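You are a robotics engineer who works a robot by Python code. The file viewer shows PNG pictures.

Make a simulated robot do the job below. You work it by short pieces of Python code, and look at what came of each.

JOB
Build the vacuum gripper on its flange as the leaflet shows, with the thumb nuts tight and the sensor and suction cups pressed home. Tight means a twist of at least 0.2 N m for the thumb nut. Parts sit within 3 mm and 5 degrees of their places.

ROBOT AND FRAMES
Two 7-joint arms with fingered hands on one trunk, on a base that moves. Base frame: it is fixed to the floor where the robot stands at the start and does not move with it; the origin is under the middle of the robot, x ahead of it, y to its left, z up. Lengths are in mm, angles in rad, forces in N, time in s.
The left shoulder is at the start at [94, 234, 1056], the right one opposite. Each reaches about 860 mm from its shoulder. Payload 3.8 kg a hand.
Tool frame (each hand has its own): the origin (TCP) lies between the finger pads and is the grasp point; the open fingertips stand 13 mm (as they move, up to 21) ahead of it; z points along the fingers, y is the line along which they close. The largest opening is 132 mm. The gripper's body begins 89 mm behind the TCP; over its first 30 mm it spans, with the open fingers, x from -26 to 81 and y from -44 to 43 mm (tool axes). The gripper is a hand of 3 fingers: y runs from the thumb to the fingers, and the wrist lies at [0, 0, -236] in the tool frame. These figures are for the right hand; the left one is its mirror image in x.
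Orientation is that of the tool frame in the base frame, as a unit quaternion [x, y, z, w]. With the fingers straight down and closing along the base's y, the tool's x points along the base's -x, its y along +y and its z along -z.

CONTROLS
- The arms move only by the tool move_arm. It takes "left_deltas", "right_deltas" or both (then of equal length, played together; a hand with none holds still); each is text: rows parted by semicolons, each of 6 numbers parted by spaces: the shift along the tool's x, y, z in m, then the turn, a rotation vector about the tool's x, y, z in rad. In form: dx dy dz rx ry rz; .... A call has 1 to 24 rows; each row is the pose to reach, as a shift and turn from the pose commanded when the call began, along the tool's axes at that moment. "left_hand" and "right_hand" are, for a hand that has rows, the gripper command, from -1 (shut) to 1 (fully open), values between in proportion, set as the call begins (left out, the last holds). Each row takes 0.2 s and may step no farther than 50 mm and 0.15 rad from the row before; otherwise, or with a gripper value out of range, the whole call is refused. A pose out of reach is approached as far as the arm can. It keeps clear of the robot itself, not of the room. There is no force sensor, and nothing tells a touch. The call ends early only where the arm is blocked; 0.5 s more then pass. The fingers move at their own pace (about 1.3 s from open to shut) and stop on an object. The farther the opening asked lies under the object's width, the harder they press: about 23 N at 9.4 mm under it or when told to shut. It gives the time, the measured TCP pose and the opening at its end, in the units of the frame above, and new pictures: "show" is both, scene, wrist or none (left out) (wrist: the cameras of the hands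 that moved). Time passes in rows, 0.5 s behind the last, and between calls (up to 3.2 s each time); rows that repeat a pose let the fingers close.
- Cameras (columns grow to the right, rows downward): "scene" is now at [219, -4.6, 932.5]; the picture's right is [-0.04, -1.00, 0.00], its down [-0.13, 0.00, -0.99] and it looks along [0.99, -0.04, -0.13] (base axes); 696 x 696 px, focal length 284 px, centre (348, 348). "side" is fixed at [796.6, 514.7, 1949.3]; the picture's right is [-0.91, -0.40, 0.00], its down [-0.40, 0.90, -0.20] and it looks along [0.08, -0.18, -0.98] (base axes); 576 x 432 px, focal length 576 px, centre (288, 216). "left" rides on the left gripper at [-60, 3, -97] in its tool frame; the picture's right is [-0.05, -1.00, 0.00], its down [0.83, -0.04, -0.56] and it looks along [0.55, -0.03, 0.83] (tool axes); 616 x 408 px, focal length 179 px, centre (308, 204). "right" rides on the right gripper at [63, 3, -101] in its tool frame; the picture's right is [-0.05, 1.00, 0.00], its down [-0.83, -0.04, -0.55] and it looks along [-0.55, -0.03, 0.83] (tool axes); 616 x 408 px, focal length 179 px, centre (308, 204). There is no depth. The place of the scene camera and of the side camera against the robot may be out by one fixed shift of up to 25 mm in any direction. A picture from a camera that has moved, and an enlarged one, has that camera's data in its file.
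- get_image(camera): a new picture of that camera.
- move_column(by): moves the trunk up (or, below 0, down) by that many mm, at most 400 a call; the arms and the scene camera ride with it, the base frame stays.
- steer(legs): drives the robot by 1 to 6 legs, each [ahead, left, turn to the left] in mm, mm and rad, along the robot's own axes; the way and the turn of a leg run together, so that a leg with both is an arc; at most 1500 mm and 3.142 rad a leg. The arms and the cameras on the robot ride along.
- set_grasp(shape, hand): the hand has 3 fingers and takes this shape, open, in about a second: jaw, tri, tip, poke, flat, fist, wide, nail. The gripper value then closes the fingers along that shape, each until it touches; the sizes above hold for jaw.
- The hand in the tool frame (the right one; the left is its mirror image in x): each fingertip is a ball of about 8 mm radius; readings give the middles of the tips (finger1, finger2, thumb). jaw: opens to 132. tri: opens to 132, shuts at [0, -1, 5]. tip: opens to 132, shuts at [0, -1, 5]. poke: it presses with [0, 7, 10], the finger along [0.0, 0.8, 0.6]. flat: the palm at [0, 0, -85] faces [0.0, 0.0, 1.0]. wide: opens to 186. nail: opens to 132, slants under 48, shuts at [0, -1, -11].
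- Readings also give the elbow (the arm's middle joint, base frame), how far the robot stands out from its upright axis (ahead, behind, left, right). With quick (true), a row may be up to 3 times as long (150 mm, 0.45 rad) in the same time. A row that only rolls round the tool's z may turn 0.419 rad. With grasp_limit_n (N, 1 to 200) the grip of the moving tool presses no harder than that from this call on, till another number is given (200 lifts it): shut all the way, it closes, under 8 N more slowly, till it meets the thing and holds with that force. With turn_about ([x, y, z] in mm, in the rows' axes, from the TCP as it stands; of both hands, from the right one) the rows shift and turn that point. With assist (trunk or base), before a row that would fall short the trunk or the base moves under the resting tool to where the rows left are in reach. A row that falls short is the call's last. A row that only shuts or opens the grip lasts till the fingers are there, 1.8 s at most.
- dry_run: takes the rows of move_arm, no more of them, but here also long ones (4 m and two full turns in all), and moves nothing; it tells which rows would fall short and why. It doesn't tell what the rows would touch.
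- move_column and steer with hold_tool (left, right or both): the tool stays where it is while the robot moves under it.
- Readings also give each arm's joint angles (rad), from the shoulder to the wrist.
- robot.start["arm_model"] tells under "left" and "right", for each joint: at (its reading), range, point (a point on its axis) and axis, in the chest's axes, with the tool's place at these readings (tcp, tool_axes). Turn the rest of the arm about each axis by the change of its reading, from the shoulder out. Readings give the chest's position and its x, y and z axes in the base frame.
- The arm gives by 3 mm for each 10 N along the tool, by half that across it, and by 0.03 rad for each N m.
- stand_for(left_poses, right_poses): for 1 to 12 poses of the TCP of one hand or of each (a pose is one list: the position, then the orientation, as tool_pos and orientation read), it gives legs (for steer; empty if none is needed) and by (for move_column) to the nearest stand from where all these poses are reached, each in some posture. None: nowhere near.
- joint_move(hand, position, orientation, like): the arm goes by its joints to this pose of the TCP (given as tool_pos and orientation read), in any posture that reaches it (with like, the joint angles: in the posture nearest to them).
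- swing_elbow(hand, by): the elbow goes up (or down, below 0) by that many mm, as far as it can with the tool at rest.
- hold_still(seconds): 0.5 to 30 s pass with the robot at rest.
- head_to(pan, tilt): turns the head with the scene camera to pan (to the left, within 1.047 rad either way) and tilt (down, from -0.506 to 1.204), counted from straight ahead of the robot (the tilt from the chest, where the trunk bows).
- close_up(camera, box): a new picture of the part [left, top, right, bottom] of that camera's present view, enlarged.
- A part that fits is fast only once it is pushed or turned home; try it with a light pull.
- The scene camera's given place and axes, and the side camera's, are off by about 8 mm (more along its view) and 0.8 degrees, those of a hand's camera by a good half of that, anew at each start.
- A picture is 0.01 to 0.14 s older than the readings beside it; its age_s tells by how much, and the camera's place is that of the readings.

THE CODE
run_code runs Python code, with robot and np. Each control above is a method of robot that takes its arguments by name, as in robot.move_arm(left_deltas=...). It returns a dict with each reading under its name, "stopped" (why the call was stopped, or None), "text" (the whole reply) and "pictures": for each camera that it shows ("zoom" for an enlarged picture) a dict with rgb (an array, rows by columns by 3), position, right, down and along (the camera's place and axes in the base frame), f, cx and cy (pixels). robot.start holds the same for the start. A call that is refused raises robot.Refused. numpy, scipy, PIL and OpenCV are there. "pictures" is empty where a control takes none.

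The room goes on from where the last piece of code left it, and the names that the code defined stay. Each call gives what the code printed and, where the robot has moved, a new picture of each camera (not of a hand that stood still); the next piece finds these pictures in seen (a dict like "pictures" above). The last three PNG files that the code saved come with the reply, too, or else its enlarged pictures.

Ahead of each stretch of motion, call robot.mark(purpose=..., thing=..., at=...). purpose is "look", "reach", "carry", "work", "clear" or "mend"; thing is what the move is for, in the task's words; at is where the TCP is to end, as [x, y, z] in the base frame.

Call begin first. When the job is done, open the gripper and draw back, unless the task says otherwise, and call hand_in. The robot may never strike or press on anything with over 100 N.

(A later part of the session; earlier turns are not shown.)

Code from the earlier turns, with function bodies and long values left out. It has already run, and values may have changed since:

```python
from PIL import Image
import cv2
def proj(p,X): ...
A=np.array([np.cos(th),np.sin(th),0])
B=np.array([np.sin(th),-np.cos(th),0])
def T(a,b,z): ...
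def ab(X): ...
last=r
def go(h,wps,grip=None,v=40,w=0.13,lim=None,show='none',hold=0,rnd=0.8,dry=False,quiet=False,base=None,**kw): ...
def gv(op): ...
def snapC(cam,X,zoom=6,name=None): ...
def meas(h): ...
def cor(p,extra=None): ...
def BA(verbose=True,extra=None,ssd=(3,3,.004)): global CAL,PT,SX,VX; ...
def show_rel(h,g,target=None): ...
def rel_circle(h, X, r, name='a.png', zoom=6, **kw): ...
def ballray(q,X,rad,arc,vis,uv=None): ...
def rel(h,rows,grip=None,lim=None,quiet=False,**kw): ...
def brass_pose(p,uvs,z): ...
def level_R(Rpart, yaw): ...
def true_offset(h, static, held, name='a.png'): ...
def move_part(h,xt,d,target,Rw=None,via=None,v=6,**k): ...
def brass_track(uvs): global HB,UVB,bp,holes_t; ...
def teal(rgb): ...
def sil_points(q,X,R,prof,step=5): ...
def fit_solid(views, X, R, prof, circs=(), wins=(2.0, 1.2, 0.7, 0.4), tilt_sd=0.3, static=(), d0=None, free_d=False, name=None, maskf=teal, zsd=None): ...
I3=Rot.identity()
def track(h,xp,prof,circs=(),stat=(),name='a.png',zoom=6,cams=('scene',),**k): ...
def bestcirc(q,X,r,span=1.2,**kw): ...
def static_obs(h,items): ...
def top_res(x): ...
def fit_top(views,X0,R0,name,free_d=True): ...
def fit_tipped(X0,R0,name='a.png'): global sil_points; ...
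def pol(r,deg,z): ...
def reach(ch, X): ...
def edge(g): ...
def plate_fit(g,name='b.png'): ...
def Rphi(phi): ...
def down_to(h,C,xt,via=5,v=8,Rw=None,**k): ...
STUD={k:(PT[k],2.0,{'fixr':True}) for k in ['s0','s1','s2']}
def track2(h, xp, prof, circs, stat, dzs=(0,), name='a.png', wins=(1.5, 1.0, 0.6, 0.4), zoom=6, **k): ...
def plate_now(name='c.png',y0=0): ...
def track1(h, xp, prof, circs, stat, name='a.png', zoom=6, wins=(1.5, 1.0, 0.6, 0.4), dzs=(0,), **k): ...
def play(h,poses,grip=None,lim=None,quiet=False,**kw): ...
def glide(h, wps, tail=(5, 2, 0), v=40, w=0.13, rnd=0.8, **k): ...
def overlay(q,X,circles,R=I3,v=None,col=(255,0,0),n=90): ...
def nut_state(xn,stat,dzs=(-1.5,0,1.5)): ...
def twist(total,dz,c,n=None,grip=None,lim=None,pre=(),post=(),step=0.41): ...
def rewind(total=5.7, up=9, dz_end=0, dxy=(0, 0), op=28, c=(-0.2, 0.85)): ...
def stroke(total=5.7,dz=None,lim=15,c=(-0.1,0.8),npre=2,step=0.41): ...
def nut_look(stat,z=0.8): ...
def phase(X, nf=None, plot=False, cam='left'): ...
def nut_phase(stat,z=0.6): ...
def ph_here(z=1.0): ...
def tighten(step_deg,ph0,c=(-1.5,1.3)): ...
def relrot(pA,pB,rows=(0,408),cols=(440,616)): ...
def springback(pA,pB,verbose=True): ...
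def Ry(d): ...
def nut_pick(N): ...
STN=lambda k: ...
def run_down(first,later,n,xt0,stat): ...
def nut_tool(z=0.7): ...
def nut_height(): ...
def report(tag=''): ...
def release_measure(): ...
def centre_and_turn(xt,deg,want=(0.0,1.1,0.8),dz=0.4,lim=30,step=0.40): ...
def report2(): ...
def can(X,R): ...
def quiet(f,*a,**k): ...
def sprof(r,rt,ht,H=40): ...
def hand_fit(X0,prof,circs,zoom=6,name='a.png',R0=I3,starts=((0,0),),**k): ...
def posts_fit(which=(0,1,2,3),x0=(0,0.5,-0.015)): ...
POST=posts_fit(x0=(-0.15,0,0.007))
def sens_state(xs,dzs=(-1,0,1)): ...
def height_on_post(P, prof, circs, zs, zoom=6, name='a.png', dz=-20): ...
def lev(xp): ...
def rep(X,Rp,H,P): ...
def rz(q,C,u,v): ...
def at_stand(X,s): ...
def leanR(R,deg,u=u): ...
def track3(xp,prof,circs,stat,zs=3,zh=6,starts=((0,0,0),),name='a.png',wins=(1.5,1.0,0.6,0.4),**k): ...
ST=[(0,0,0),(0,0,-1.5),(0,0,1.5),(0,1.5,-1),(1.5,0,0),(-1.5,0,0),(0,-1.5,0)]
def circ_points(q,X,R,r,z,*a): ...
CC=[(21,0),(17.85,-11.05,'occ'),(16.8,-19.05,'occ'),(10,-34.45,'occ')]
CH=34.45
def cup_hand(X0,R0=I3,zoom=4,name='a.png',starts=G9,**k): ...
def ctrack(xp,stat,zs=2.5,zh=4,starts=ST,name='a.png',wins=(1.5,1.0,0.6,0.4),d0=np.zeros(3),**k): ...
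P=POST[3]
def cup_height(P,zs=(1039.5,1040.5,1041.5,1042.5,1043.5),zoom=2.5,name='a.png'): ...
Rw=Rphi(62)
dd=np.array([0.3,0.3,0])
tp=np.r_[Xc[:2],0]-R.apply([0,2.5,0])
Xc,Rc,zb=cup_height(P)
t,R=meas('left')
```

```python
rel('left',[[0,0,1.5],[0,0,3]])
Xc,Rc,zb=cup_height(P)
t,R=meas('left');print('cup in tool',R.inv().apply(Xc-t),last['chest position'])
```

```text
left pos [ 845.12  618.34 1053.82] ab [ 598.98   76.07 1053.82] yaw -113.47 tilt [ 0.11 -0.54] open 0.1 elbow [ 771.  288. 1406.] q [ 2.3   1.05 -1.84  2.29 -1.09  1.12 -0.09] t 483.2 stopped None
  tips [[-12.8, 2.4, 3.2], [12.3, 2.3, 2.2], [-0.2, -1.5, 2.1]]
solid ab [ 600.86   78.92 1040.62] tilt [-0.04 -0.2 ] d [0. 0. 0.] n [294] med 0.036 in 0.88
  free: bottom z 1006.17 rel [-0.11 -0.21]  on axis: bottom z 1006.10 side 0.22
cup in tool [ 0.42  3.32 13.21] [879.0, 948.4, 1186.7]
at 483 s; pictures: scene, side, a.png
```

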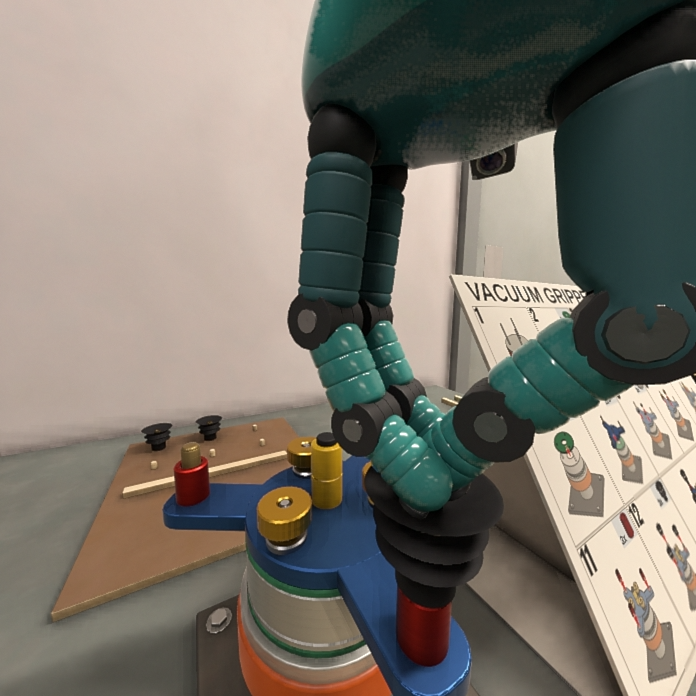

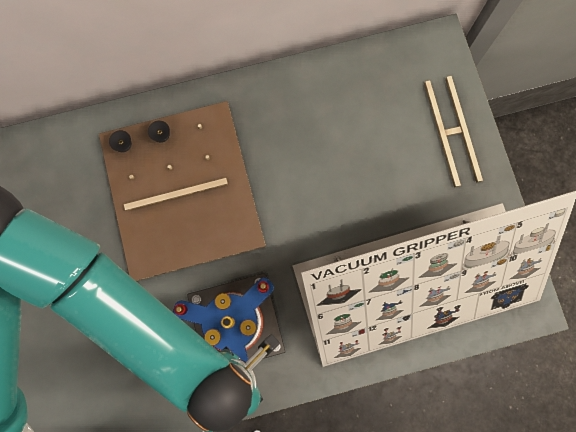

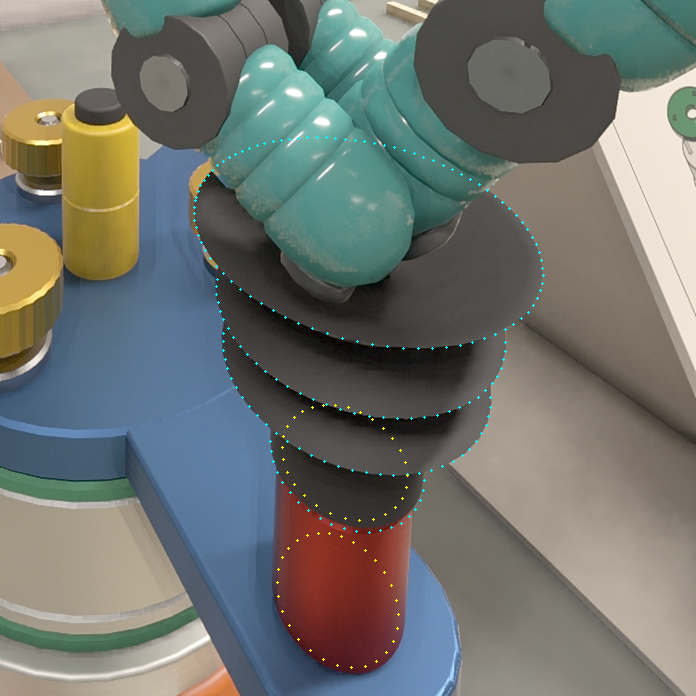

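```python
rel('left',[[0,0,-6],[0,0,-14]])
t,R=meas('left'); Rw=Rphi(62)
tp=np.r_[P[:2],1040.7]-Rw.apply([0,1.7,-11.5])-np.array([0.3,0.3,0])
robot.mark(purpose='reach',thing='suction cup',at=[float(v) for v in tp])
play('left',[(np.r_[tp[:2],t[2]],Rw)]*3+[(tp+[0,0,z],Rw) for z in (20,10,3,0)],grip=gv(52))
Xc,Rc,zb=cup_height(P)
t,R=meas('left');print('cup in tool',R.inv().apply(Xc-t),last['chest position'])
X,xp=cup_hand(Xc,tilt_sd=0.005,zsd=1.0,name='b.png')
```

```text
left pos [ 845.07  619.82 1059.81] ab [ 599.86   74.88 1059.81] yaw -113.67 tilt [ 0.32 -0.32] open 0.1 elbow [ 772.  282. 1406.] q [ 2.31  1.05 -1.82  2.28 -1.07  1.14 -0.09] t 483.9 stopped None
  tips [[-12.1, 1.6, 3.8], [12.0, 1.8, 4.3], [-0.2, -1.5, 2.1]]
left pos [ 846.6   618.18 1028.79] ab [ 600.04   77.11 1028.79] yaw -113.10 tilt [0.19 0.12] open 51.7 elbow [ 760.  293. 1395.] q [ 2.25  1.03 -1.86  2.31 -1.16  1.08 -0.05] t 485.6 stopped None
  err [-0.15  0.5  -0.41] [ 0.12 -0.19  0.4 ]
solid ab [ 600.95   78.82 1040.97] tilt [ 0.05 -0.17] d [0. 0. 0.] n [331] med 0.028 in 0.90
  free: bottom z 1006.52 rel [-0.07 -0.33]  on axis: bottom z 1006.34 side 0.28
cup in tool [  0.03   1.97 -12.18] [877.2, 948.0, 1185.2]
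solid ab [ 600.14   78.16 1041.08] tilt [0.07 0.41] d [0. 0. 0.] n [206] med 0.036 in 0.96 
  in tool [ -0.36   1.   -12.29] n [0.59 0.04]
at 486 s; pictures: scene, left, side, a.png, b.png
```

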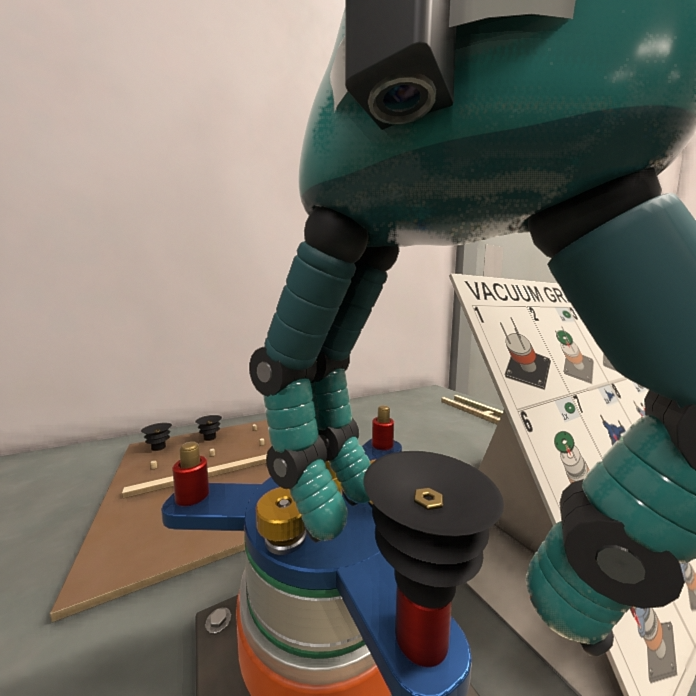

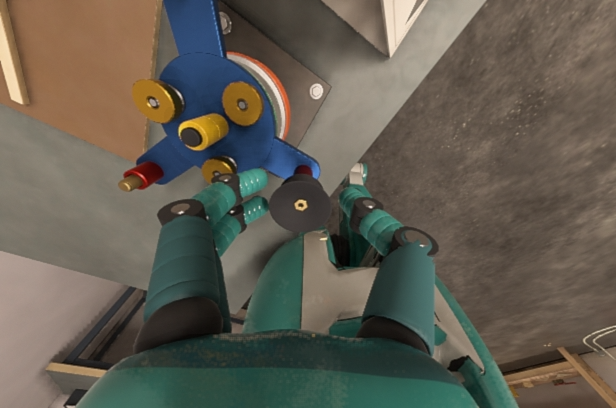

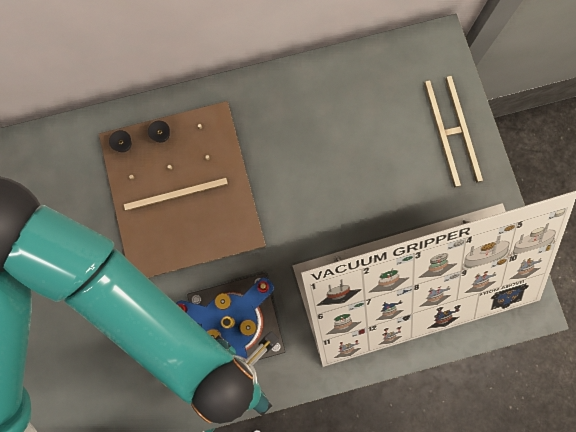

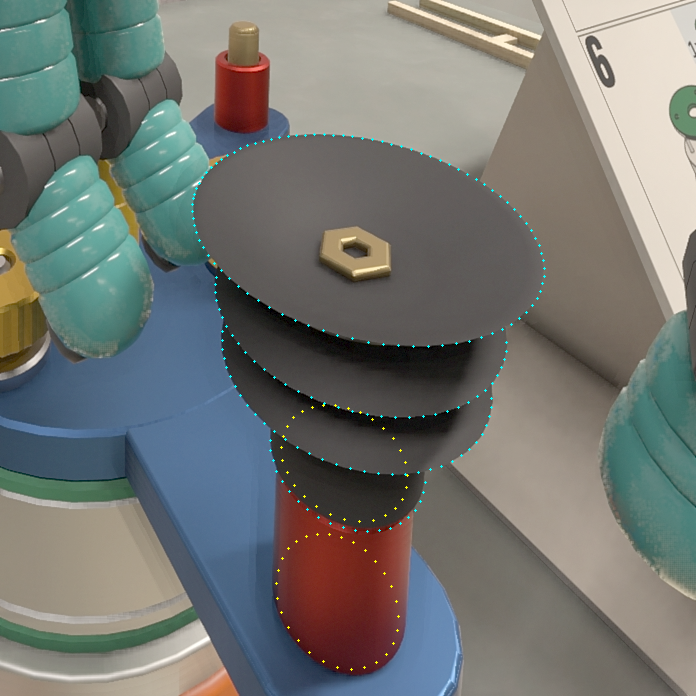

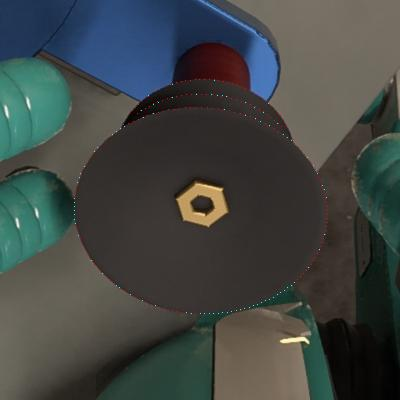

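```python
robot.mark(purpose='work',thing='suction cup',at=[float(v) for v in meas('left')[0]+[0,0,2.5]])
rel('left',[[0,0,0]]*2,grip=-1,lim=8)
Xc,Rc,zb=cup_height(P); t,R=meas('left');print('cup in tool',R.inv().apply(Xc-t),last['chest position'])
rel('left',[[0,0,-1.2],[0,0,-2.5]])
Xc,Rc,zb=cup_height(P,zs=(1040,1041,1042,1043,1044)); t,R=meas('left');print('cup in tool',R.inv().apply(Xc-t),last['chest position'])
```

```text
left pos [ 846.28  618.38 1028.49] ab [ 599.92   76.76 1028.49] yaw -113.12 tilt [0.18 0.12] open 26.5 elbow [ 760.  293. 1395.] q [ 2.24  1.03 -1.86  2.31 -1.16  1.08 -0.05] t 487.3 stopped None
  tips [[-12.1, 21.9, 5.0], [12.3, 21.8, 5.2], [0.1, -22.4, 4.6]]
solid ab [ 600.98   79.03 1040.9 ] tilt [ 0.07 -0.05] d [0. 0. 0.] n [256] med 0.034 in 0.94
  free: bottom z 1006.45 rel [-0.09 -0.07]  on axis: bottom z 1006.47 side 0.11
cup in tool [ -0.1    2.53 -12.41] [877.0, 948.1, 1185.2]
left pos [ 847.62  616.99 1029.49] ab [ 600.09   78.68 1029.49] yaw -113.15 tilt [-0.12  0.13] open 26.2 elbow [ 765.  294. 1399.] q [ 2.24  1.03 -1.86  2.31 -1.16  1.08 -0.05] t 488.0 stopped None
  tips [[-12.1, 21.9, 5.0], [12.3, 21.8, 5.2], [0.1, -22.4, 4.6]]
solid ab [ 600.91   79.14 1040.93] tilt [ 0.02 -0.09] d [0. 0. 0.] n [250] med 0.031 in 0.92
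  free: bottom z 1006.48 rel [-0.13  0.04]  on axis: bottom z 1006.60 side 0.06
cup in tool [  0.52   0.76 -11.44] [876.9, 948.0, 1185.1]
at 488 s; pictures: scene, left, side, a.png
```

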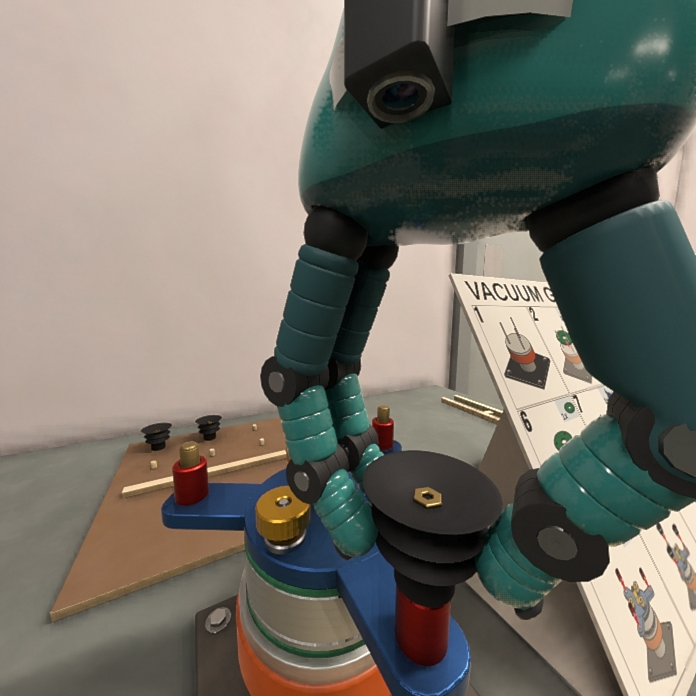

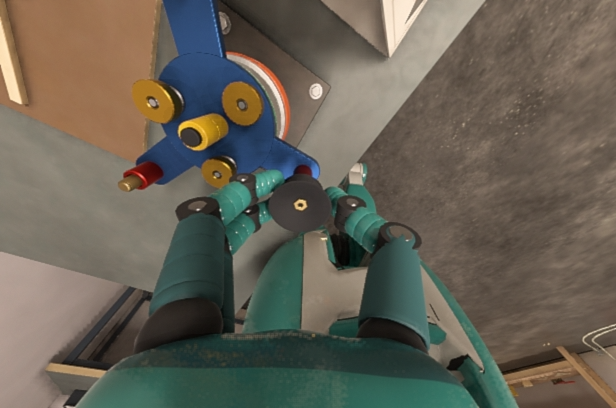

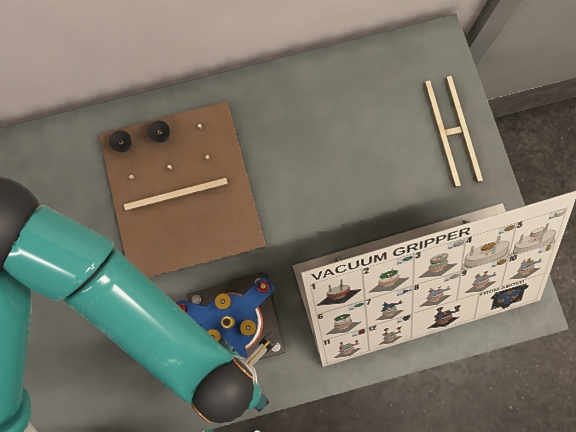

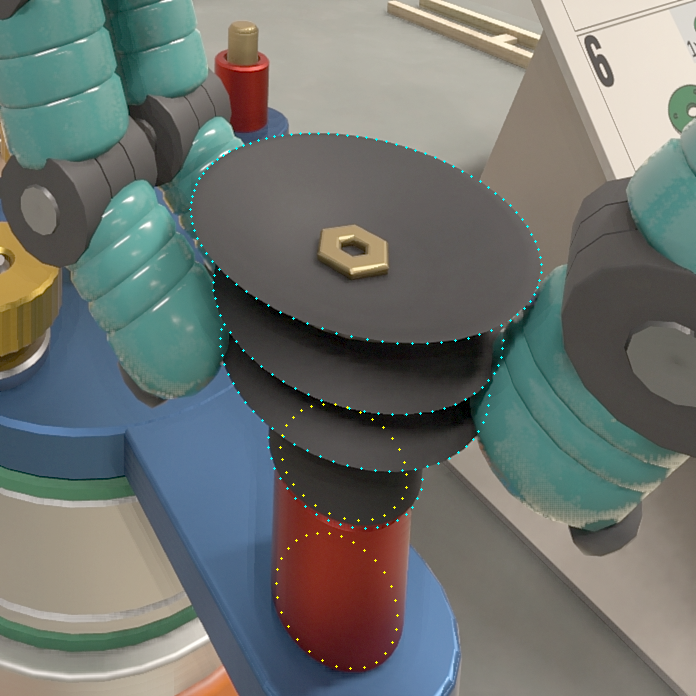

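```python
t,R=meas('left'); N=PT['cup2']
robot.mark(purpose='clear',thing='suction cup',at=[float(v) for v in t+[0,0,36]])
play('left',[(t+[0,0,-1.5],R),(t+[0,0,-1.5],R),(t+[0,0,4],R),(t+[0,0,22],R),(t+[0,0,36],R)],grip=gv(52))
t,R=meas('left'); Rw=Rphi(-52); hov=np.r_[N[:2],921]-Rw.apply([0,1.6,0])
robot.mark(purpose='reach',thing='suction cup',at=[float(v) for v in np.r_[hov[:2],892.5]])
wps=[(T(615,160,1068),Rphi(45)),(T(630,280,1055),Rphi(10)),(T(650,500,962),Rphi(-48)),(hov,Rw)]
go('left',wps,v=42,dry=True)
glide('left',wps,tail=(4,0,0),v=42)
X,xp=cup_hand(np.r_[T(654.1,543.4,0)[:2],903.8],tilt_sd=0.005,zsd=0.3,name='b.png')
```

```text
left pos [ 847.89  616.8  1066.65] ab [ 600.19   79.   1066.65] yaw -113.18 tilt [-0.27  0.15] open 50.8 elbow [ 780.  292. 1407.] q [ 2.34  1.09 -1.82  2.28 -1.04  1.15 -0.12] t 489.5 stopped None
  err [ 0.28 -0.19  1.16] [ 0.01  0.15 -0.03]
18 every row is in reach
left fingertips at the last pose, as now bent (base frame): [[1190.0, 322.0, 914.0], [1166.0, 322.0, 914.0], [1178.0, 253.0, 914.0]]
left pos [1178.07  288.32  919.1 ] ab [654.1  541.61 919.1 ] yaw 0.39 tilt [-0.21  0.37] open 50.9 elbow [ 877.  383. 1277.] q [ 1.74  1.47 -2.11  1.27 -1.05  1.11  0.37] t 494.1 stopped None
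  err [-0.53  2.84 -1.9 ] [ 0.37  0.21 -0.11]
solid ab [653.65 542.22 903.34] tilt [-0.13 -0.  ] d [0. 0. 0.] n [166] med 0.026 in 0.98 
  in tool [-0.08 -0.86 15.75] n [0.34 0.37]
at 494 s; pictures: scene, left, side, b.png
```

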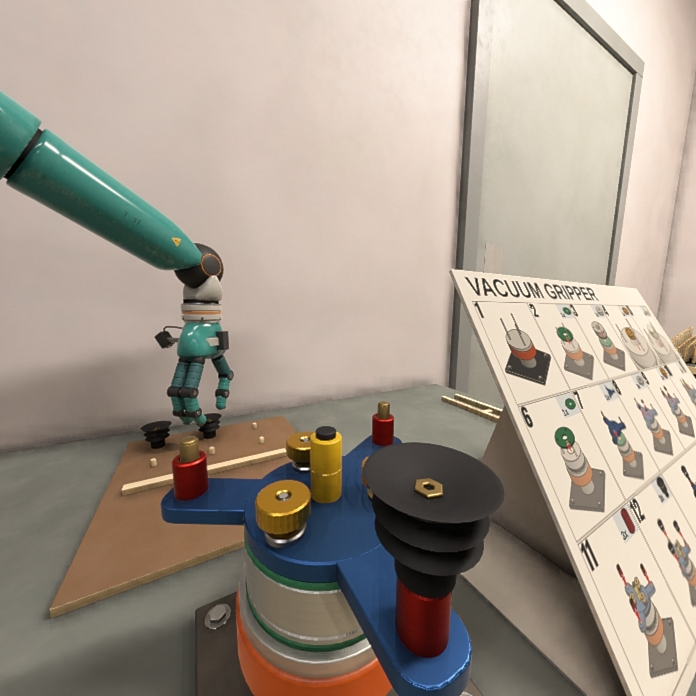

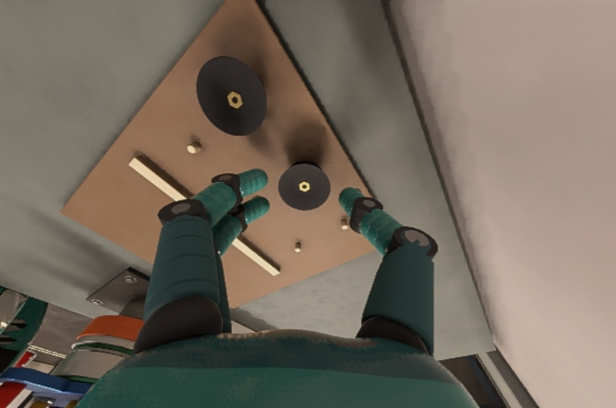

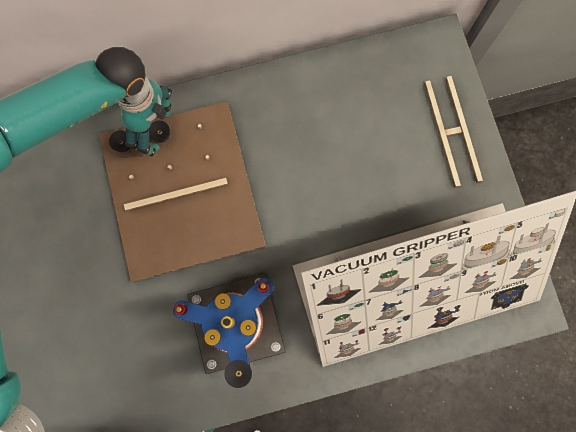

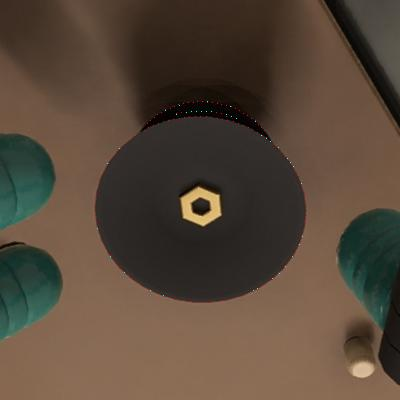

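```python
GT=np.array([0,1.6,-9.5])
down_to('left',X,GT,via=17,v=8,hold=1)
X,xp=cup_hand(X,tilt_sd=0.005,zsd=0.3,name='b.png')
if np.linalg.norm(xp[0][:2]-GT[:2])<1.8 and abs(xp[0][2]-GT[2])<2:
    rel('left',[[0,0,0]]*4,grip=-1,lim=10)
    t,R=meas('left')
    X,xp=cup_hand(t+R.apply([0,1.7,xp[0][2]-0.8]),tilt_sd=0.1,zsd=0.5)
```

```text
left pos [1175.34  286.42  894.59] ab [650.79 541.4  894.59] yaw 0.41 tilt [-0.1   0.38] open 50.9 elbow [ 867.  385. 1262.] q [ 1.68  1.43 -2.1   1.24 -1.04  1.06  0.36] t 495.5 stopped None
  err [-2.73  0.4   0.76] [ 0.01 -0.1   0.02]
solid ab [652.88 541.23 904.24] tilt [-0.22  0.01] d [0. 0. 0.] n [202] med 0.033 in 0.92 
  in tool [-1.52  1.5  -9.64] n [0.32 0.39]
left pos [1175.53  286.47  894.9 ] ab [650.97 541.48 894.9 ] yaw 0.42 tilt [-0.11  0.37] open 27.2 elbow [ 867.  385. 1265.] q [ 1.68  1.43 -2.1   1.24 -1.04  1.06  0.36] t 497.0 stopped None
  tips [[-12.0, 22.7, 5.7], [12.1, 22.3, 6.3], [0.0, -23.4, 3.7]]
solid ab [652.84 541.07 905.16] tilt [-0.76  0.94] d [0. 0. 0.] n [159] med 0.023 in 0.96 
  in tool [ -1.2    1.53 -10.26] n [0.86 1.32]
at 497 s; pictures: scene, left, side, b.png, a.png
```

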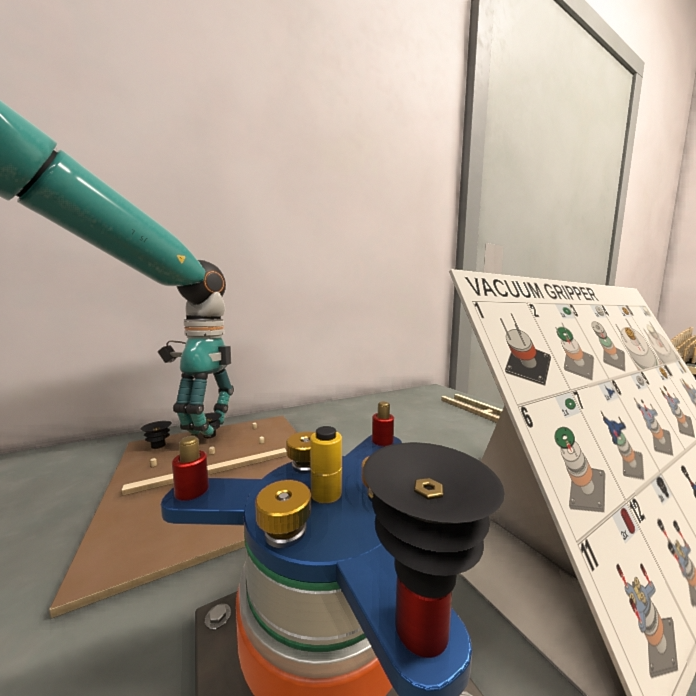

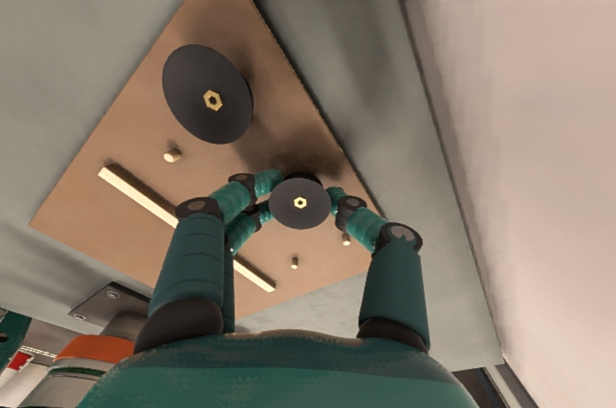

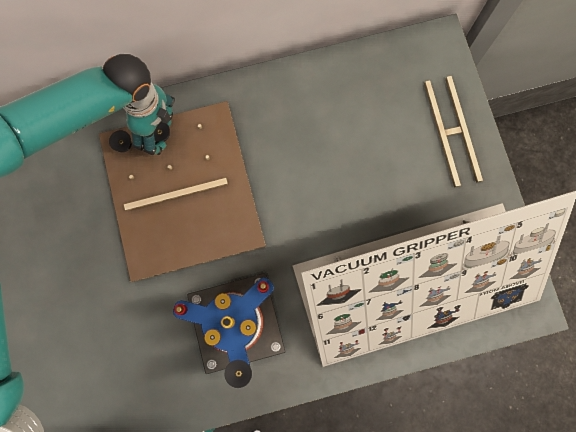

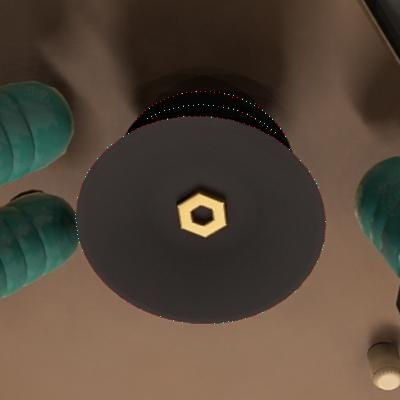

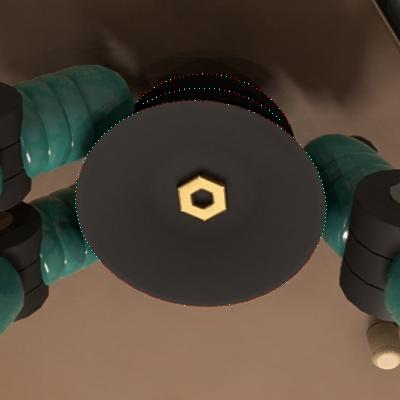

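```python
P=POST[2]; t,R=meas('left'); Rw=level_R(xp[1],np.radians(-51.5+33)); xt=xp[0]
tp=np.r_[P[:2],1016.7+5.5+CH]-Rw.apply(xt)+A*1.0
wps=[(t+[0,0,45],R),(T(600,390,1015),Rw),(T(552,240,1052),Rw),(tp+[0,0,3]+A*3+B*5,Rw),(tp,Rw)]
robot.mark(purpose='carry',thing='suction cup',at=[float(v) for v in np.r_[tp[:2],1028]])
go('left',wps,v=36,hold=2)
print(last['chest position'],last['left_fingertips'])
X,Rp,d,xp=ctrack(xp,[STUD['s0']],zs=6); rep(X,Rp,CH,P)
```

```text
left pos [ 870.63  477.21 1043.99] ab [ 531.09  202.4  1043.99] yaw -18.29 tilt [-0.17  1.34] open 27.5 elbow [ 788.  321. 1372.] q [ 2.16  1.16 -1.94  1.92 -1.09  1.22  1.09] t 500.7 stopped None
  err [ 1.43 -3.03 -2.39] [-0.18 -0.23  0.22]
[878.0, 947.5, 1186.2] [[-11.7, 21.3, 4.9], [11.5, 20.7, 4.9], [0.0, -23.4, 3.7]]
  static [0.1  0.44] 0.05
   304 solid ab [ 532.91  202.52 1054.08] tilt [ 0.43 -0.97] d [ 0.02  0.71 -0.51] n [155, 191] med 0.039 in 0.88
   304 solid ab [ 532.91  202.51 1054.08] tilt [ 0.43 -0.97] d [ 0.02  0.71 -0.51] n [155, 191] med 0.041 in 0.88
   304 solid ab [ 532.91  202.51 1054.08] tilt [ 0.43 -0.97] d [ 0.02  0.71 -0.5 ] n [155, 190] med 0.039 in 0.88
in tool [ -1.18   1.01 -10.59] [-0.13  0.43]
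bottom rel post [0.38 2.33] z 1019.63 top rel [0.22 2.94] tilt [ 0.43 -0.97]
at 501 s; pictures: scene, left, side, a.png
```

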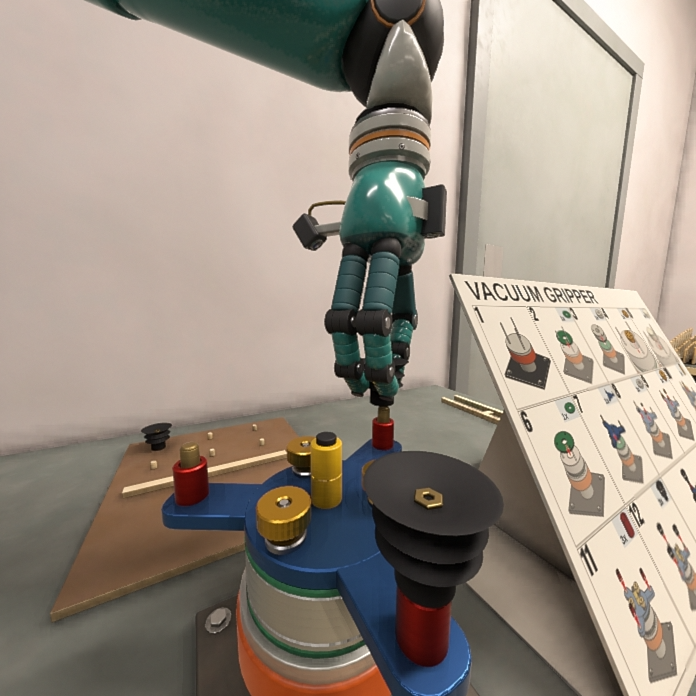

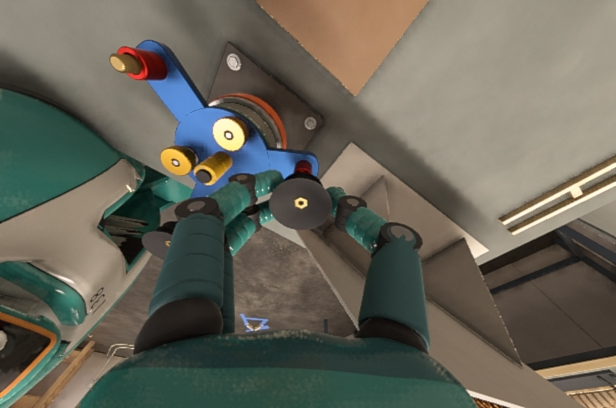

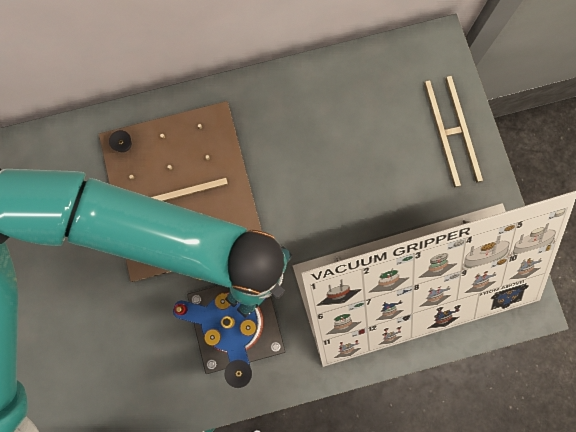

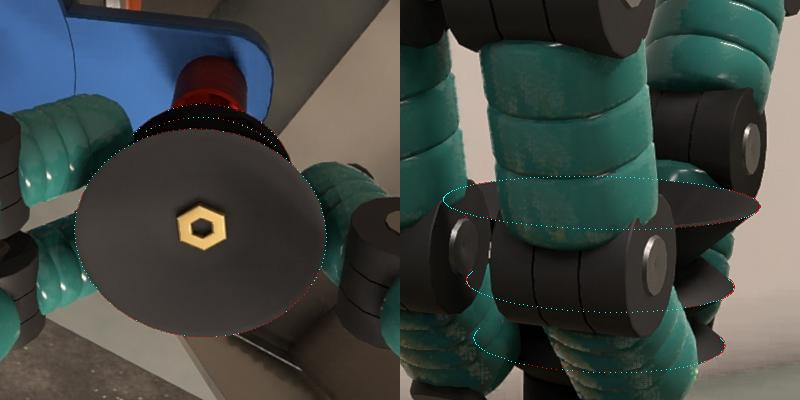

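```python
Rw=lev(xp); bot=X+Rp.apply([0,0,-CH])
move_part('left',xp[0],d,np.r_[P[:2]+(bot-P)[:2]*0.25,1016.7+2.0+CH],Rw=Rw,v=3,hold=1)
X,Rp,d,xp=ctrack(xp,[STUD['s0']],d0=d,zs=6); rep(X,Rp,CH,P);print(last['chest position'])
q=cor(snapC('scene',np.r_[P[:2],1015],6));v=overlay(q,X,[(10,-CH)],R=Rp,n=30,col=(0,255,255));q['rgb']=v;Image.fromarray(overlay(q,np.r_[P[:2],1005.5],[(8.2,0)],n=30)).save('b.png')
```

```text
left pos [ 869.    479.31 1042.9 ] ab [ 531.11  199.74 1042.9 ] yaw -18.26 tilt [0.52 0.4 ] open 27.5 elbow [ 785.  323. 1371.] q [ 2.17  1.14 -1.95  1.94 -1.1   1.22  1.11] t 501.3 stopped None
  err [-0.15  0.5  -0.16] [ 0.03 -0.26  0.02]
  static [0.2  0.28] 0.05
   304 solid ab [ 532.84  199.79 1052.98] tilt [-0.22 -0.03] d [ 0.07  0.51 -0.46] n [154, 196] med 0.043 in 0.87
   304 solid ab [ 532.84  199.79 1052.98] tilt [-0.23 -0.03] d [ 0.07  0.51 -0.46] n [154, 195] med 0.043 in 0.87
   304 solid ab [ 532.83  199.79 1052.98] tilt [-0.23 -0.04] d [ 0.07  0.51 -0.46] n [155, 194] med 0.044 in 0.87
in tool [ -1.15   1.01 -10.53] [-0.16  0.45]
bottom rel post [0.27 0.29] z 1018.53 top rel [0.15 0.22] tilt [-0.22 -0.03]
[877.7, 947.7, 1186.2]
at 501 s; pictures: scene, side, a.png, b.png
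```

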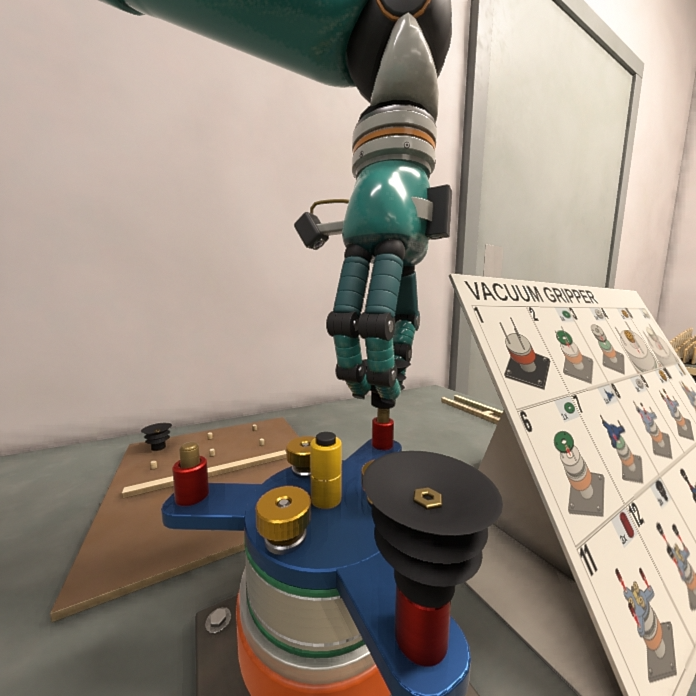

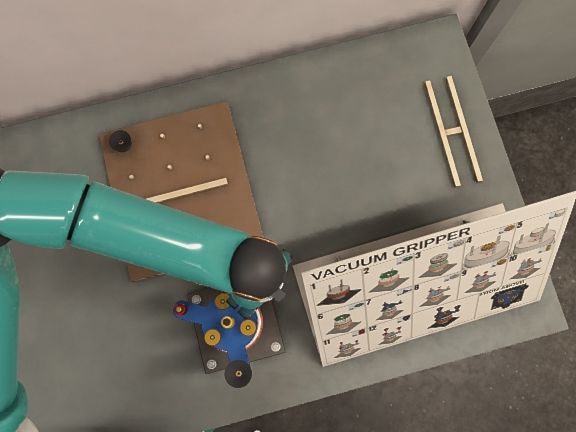

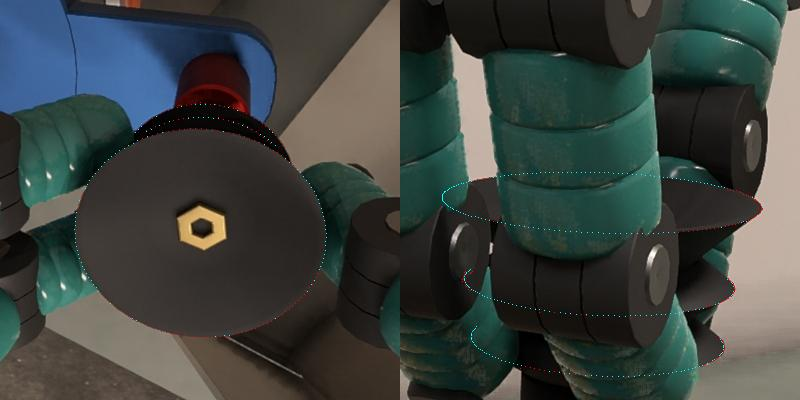

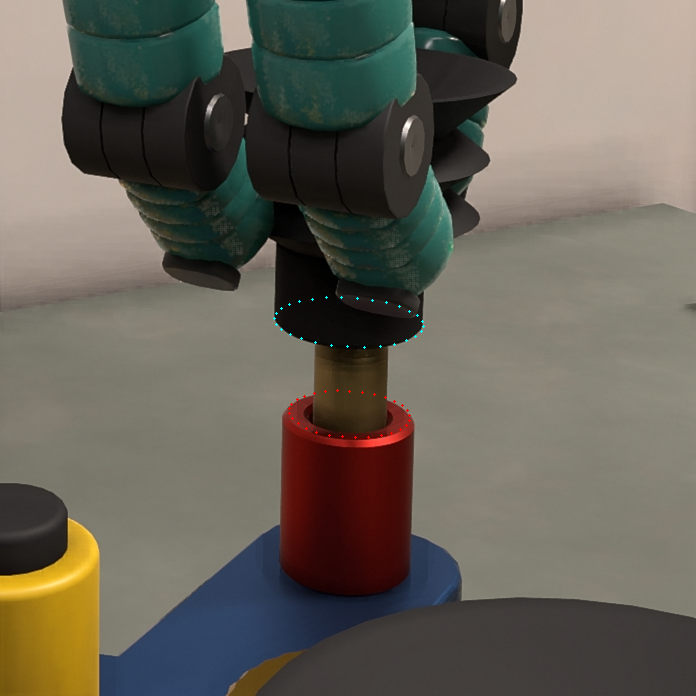

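```python
t,R=meas('left')
robot.mark(purpose='work',thing='suction cup',at=[float(v) for v in t+[0,0,-17]])
go('left',[(t+[0,0,-10],R)],v=2.5,rnd=0)
X,Rp,d,xp=ctrack(xp,[STUD['s0']],d0=d,zs=6,starts=ST+[(0,0,3),(0,0,4.5)]); rep(X,Rp,CH,P);print(last['chest position'],last['left_fingertips'])
q=cor(snapC('scene',np.r_[P[:2],1015],6));v=overlay(q,X,[(10,-CH)],R=Rp,n=30,col=(0,255,255));q['rgb']=v;Image.fromarray(overlay(q,np.r_[P[:2],1005.5],[(8.2,0)],n=30)).save('b.png')
```

```text
left pos [ 867.44  480.97 1033.7 ] ab [ 530.93  197.47 1033.7 ] yaw -18.26 tilt [0.54 0.5 ] open 23.6 elbow [ 783.  323. 1369.] q [ 2.15  1.14 -1.96  1.94 -1.12  1.19  1.12] t 502.6 stopped None
  err [-1.55  1.66  0.8 ] [ 0.1  -0.03 -0.  ]
  static [ 1.02 -0.58] 0.05
   298 solid ab [ 533.5   198.31 1045.19] tilt [-0.08  2.78] d [ 0.98 -0.44 -0.25] n [142, 197] med 0.039 in 0.88
   298 solid ab [ 533.53  198.3  1045.18] tilt [-0.05  2.86] d [ 0.97 -0.42 -0.27] n [143, 199] med 0.039 in 0.87
   290 solid ab [ 533.56  198.29 1045.17] tilt [0.02 2.93] d [ 0.98 -0.41 -0.29] n [143, 198] med 0.043 in 0.85
in tool [ -1.11   1.93 -11.71] [0.59 3.26]
bottom rel post [-0.19  0.07] z 1010.79 top rel [ 0.81 -1.26] tilt [-0.08  2.78]
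[878.0, 947.5, 1186.2] [[-11.8, 19.9, 5.4], [12.0, 19.3, 4.2], [-0.5, -19.2, 2.4]]
at 503 s; pictures: scene, left, side, a.png, b.png
```

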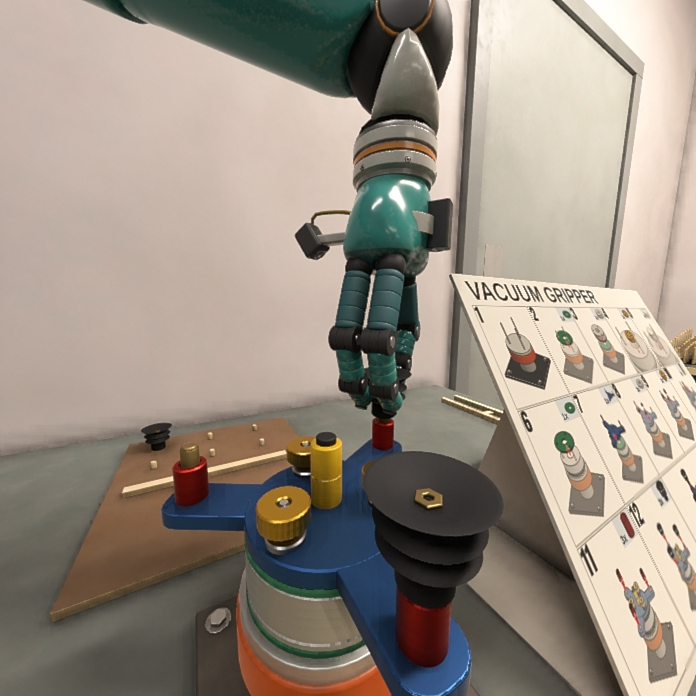

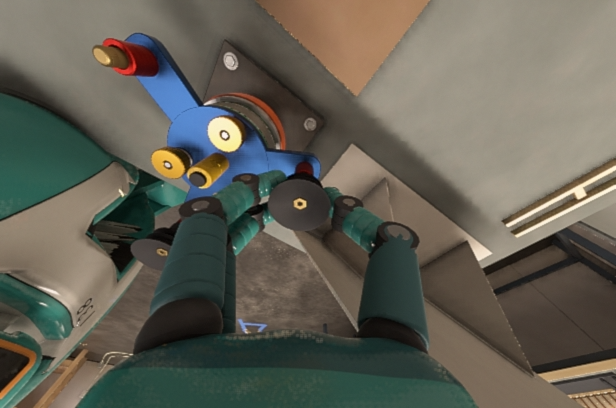

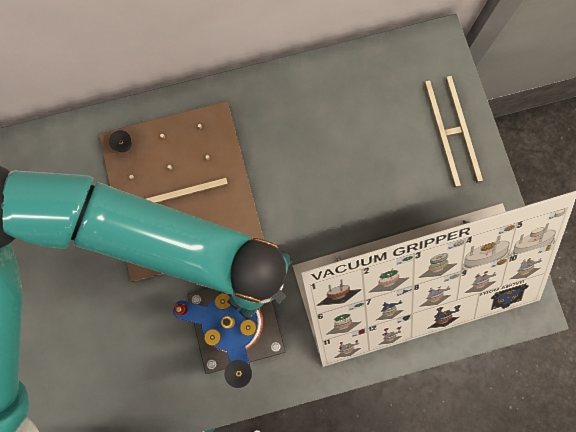

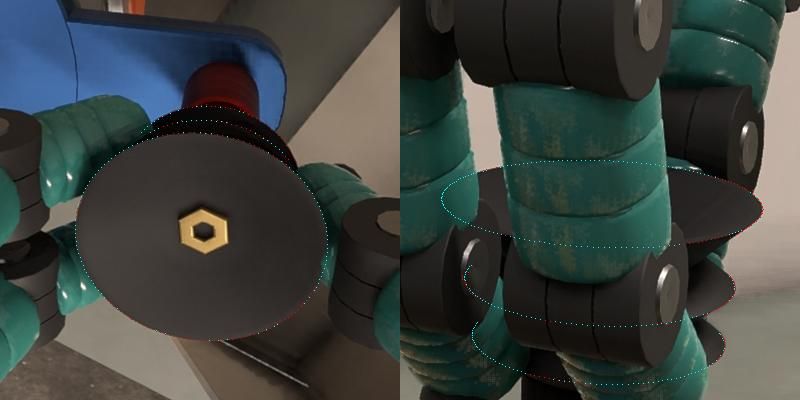

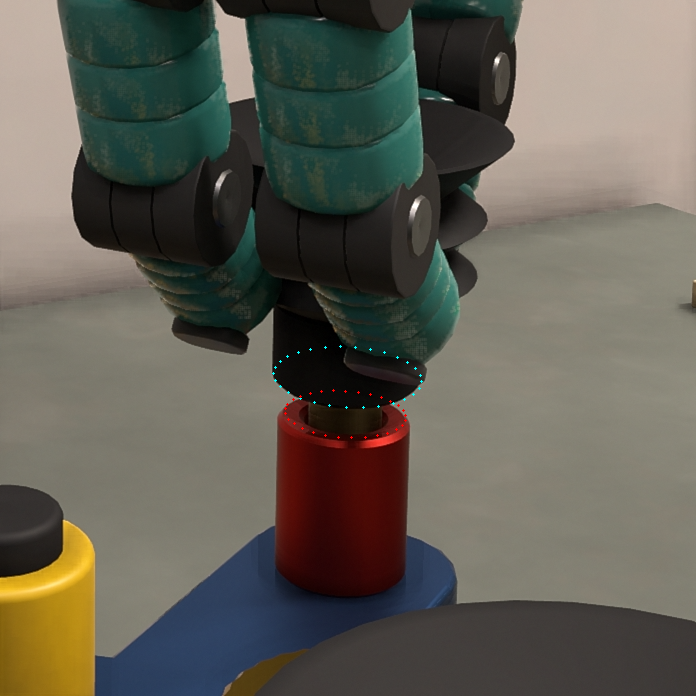

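```python
t,R=meas('left'); e=np.r_[(P-X)[:2],0]*0.8
go('left',[(t+e+[0,0,-2],R),(t+e+[0,0,-8.5],R)],v=2.2,rnd=0)
t,R=meas('left'); xp=(R.inv().apply(np.r_[P[:2],1040.9]-d-t),R.inv())
X,Rp,d,xp=ctrack(xp,[STUD['s0']],d0=d,zs=6,starts=ST+[(0,0,3)]); rep(X,Rp,CH,P);print(last['chest position'],last['left_fingertips'])
q=cor(snapC('scene',np.r_[P[:2],1015],6));v=overlay(q,X,[(10,-CH)],R=Rp,n=30,col=(0,255,255));q['rgb']=v;Image.fromarray(overlay(q,np.r_[P[:2],1005.5],[(8.2,0)],n=30)).save('b.png')
```

```text
left pos [ 867.41  480.47 1027.16] ab [ 530.59  197.84 1027.16] yaw -18.30 tilt [0.34 0.36] open 24.0 elbow [ 778.  325. 1368.] q [ 2.14  1.13 -1.96  1.95 -1.13  1.18  1.13] t 504.3 stopped None
  err [-0.16  0.69  1.96] [-0.14  0.2  -0.03]
  static [ 1.23 -1.06] 0.05
   305 solid ab [ 532.5   199.74 1040.76] tilt [0.12 0.03] d [ 1.14 -0.82 -0.42] n [146, 222] med 0.041 in 0.83
   305 solid ab [ 532.57  199.72 1040.72] tilt [0.25 0.16] d [ 1.15 -0.8  -0.46] n [145, 223] med 0.043 in 0.83
   305 solid ab [ 532.5   199.74 1040.76] tilt [0.12 0.02] d [ 1.14 -0.82 -0.42] n [145, 222] med 0.041 in 0.83
in tool [ -1.35   1.08 -14.  ] [-0.32  0.51]
bottom rel post [-0.26  0.14] z 1006.31 top rel [-0.19  0.17] tilt [0.12 0.03]
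[877.8, 947.8, 1186.2] [[-12.3, 19.2, 5.1], [11.7, 18.2, 3.2], [-0.5, -19.2, 2.4]]
at 504 s; pictures: scene, left, side, a.png, b.png
```

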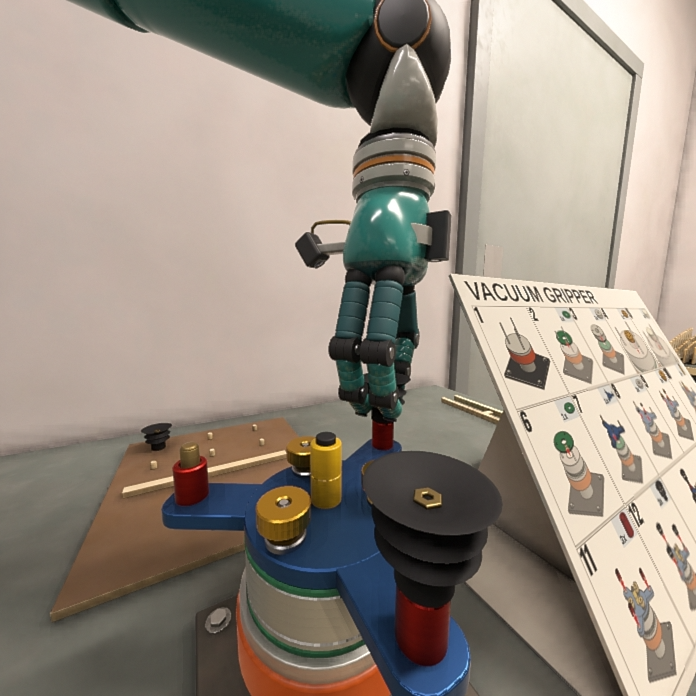

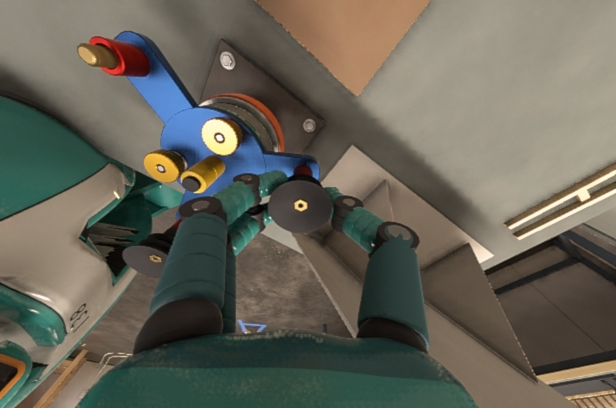

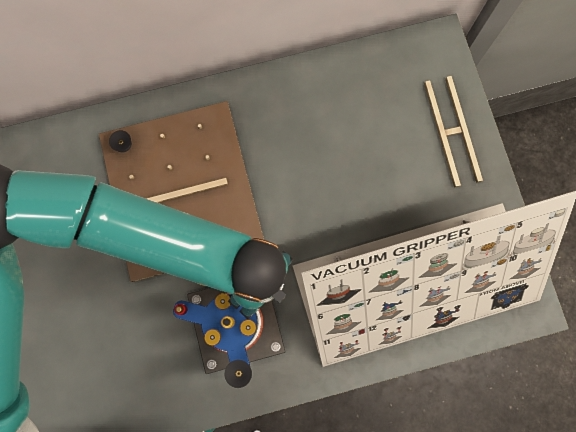

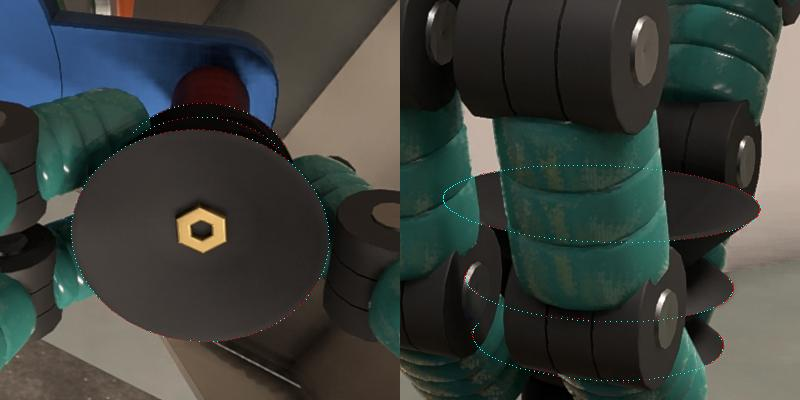

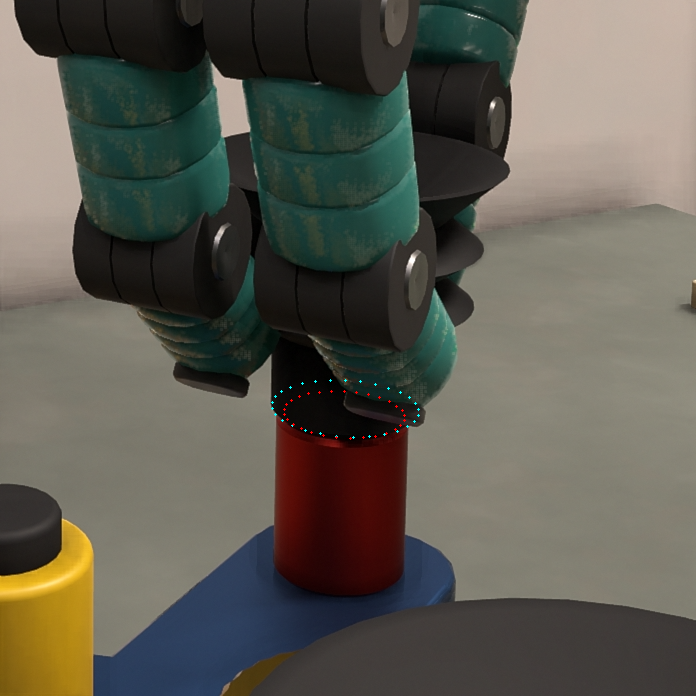

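```python
rel('left',[[0,0,-2.5],[0,0,-5.3]])
t,R=meas('left'); xp=(R.inv().apply(np.r_[P[:2],1040.9]-d-t),R.inv())
X,Rp,d,xp=ctrack(xp,[STUD['s0']],d0=d,zs=6,starts=ST+[(0,0,3)]); rep(X,Rp,CH,P);print(last['chest position'],last['left_fingertips'])
q=cor(snapC('scene',np.r_[P[:2],1015],6));Image.fromarray(q['rgb']).save('b.png')
```

```text
left pos [ 867.95  478.64 1028.32] ab [ 529.88  199.62 1028.32] yaw -18.36 tilt [0.53 0.54] open 23.1 elbow [ 778.  325. 1368.] q [ 2.14  1.13 -1.96  1.94 -1.13  1.19  1.12] t 505.0 stopped None
  tips [[-12.9, 20.1, 4.9], [11.5, 18.4, 4.8], [0.3, -18.7, 3.6]]
  static [0.53 0.32] 0.04
   299 solid ab [ 532.58  199.75 1040.81] tilt [0.14 0.05] d [ 0.51  0.55 -0.44] n [145, 199] med 0.038 in 0.87
   299 solid ab [ 532.57  199.75 1040.83] tilt [0.1  0.06] d [ 0.51  0.55 -0.43] n [145, 199] med 0.040 in 0.87
   299 solid ab [ 532.57  199.75 1040.82] tilt [0.13 0.07] d [ 0.51  0.54 -0.43] n [145, 199] med 0.039 in 0.87
in tool [ -1.35   1.65 -12.9 ] [-0.45  0.77]
bottom rel post [-0.19  0.16] z 1006.37 top rel [-0.11  0.18] tilt [0.14 0.05]
[877.5, 947.1, 1186.0] [[-12.9, 20.1, 4.9], [11.5, 18.4, 4.8], [0.3, -18.7, 3.6]]
at 505 s; pictures: scene, side, a.png, b.png
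```

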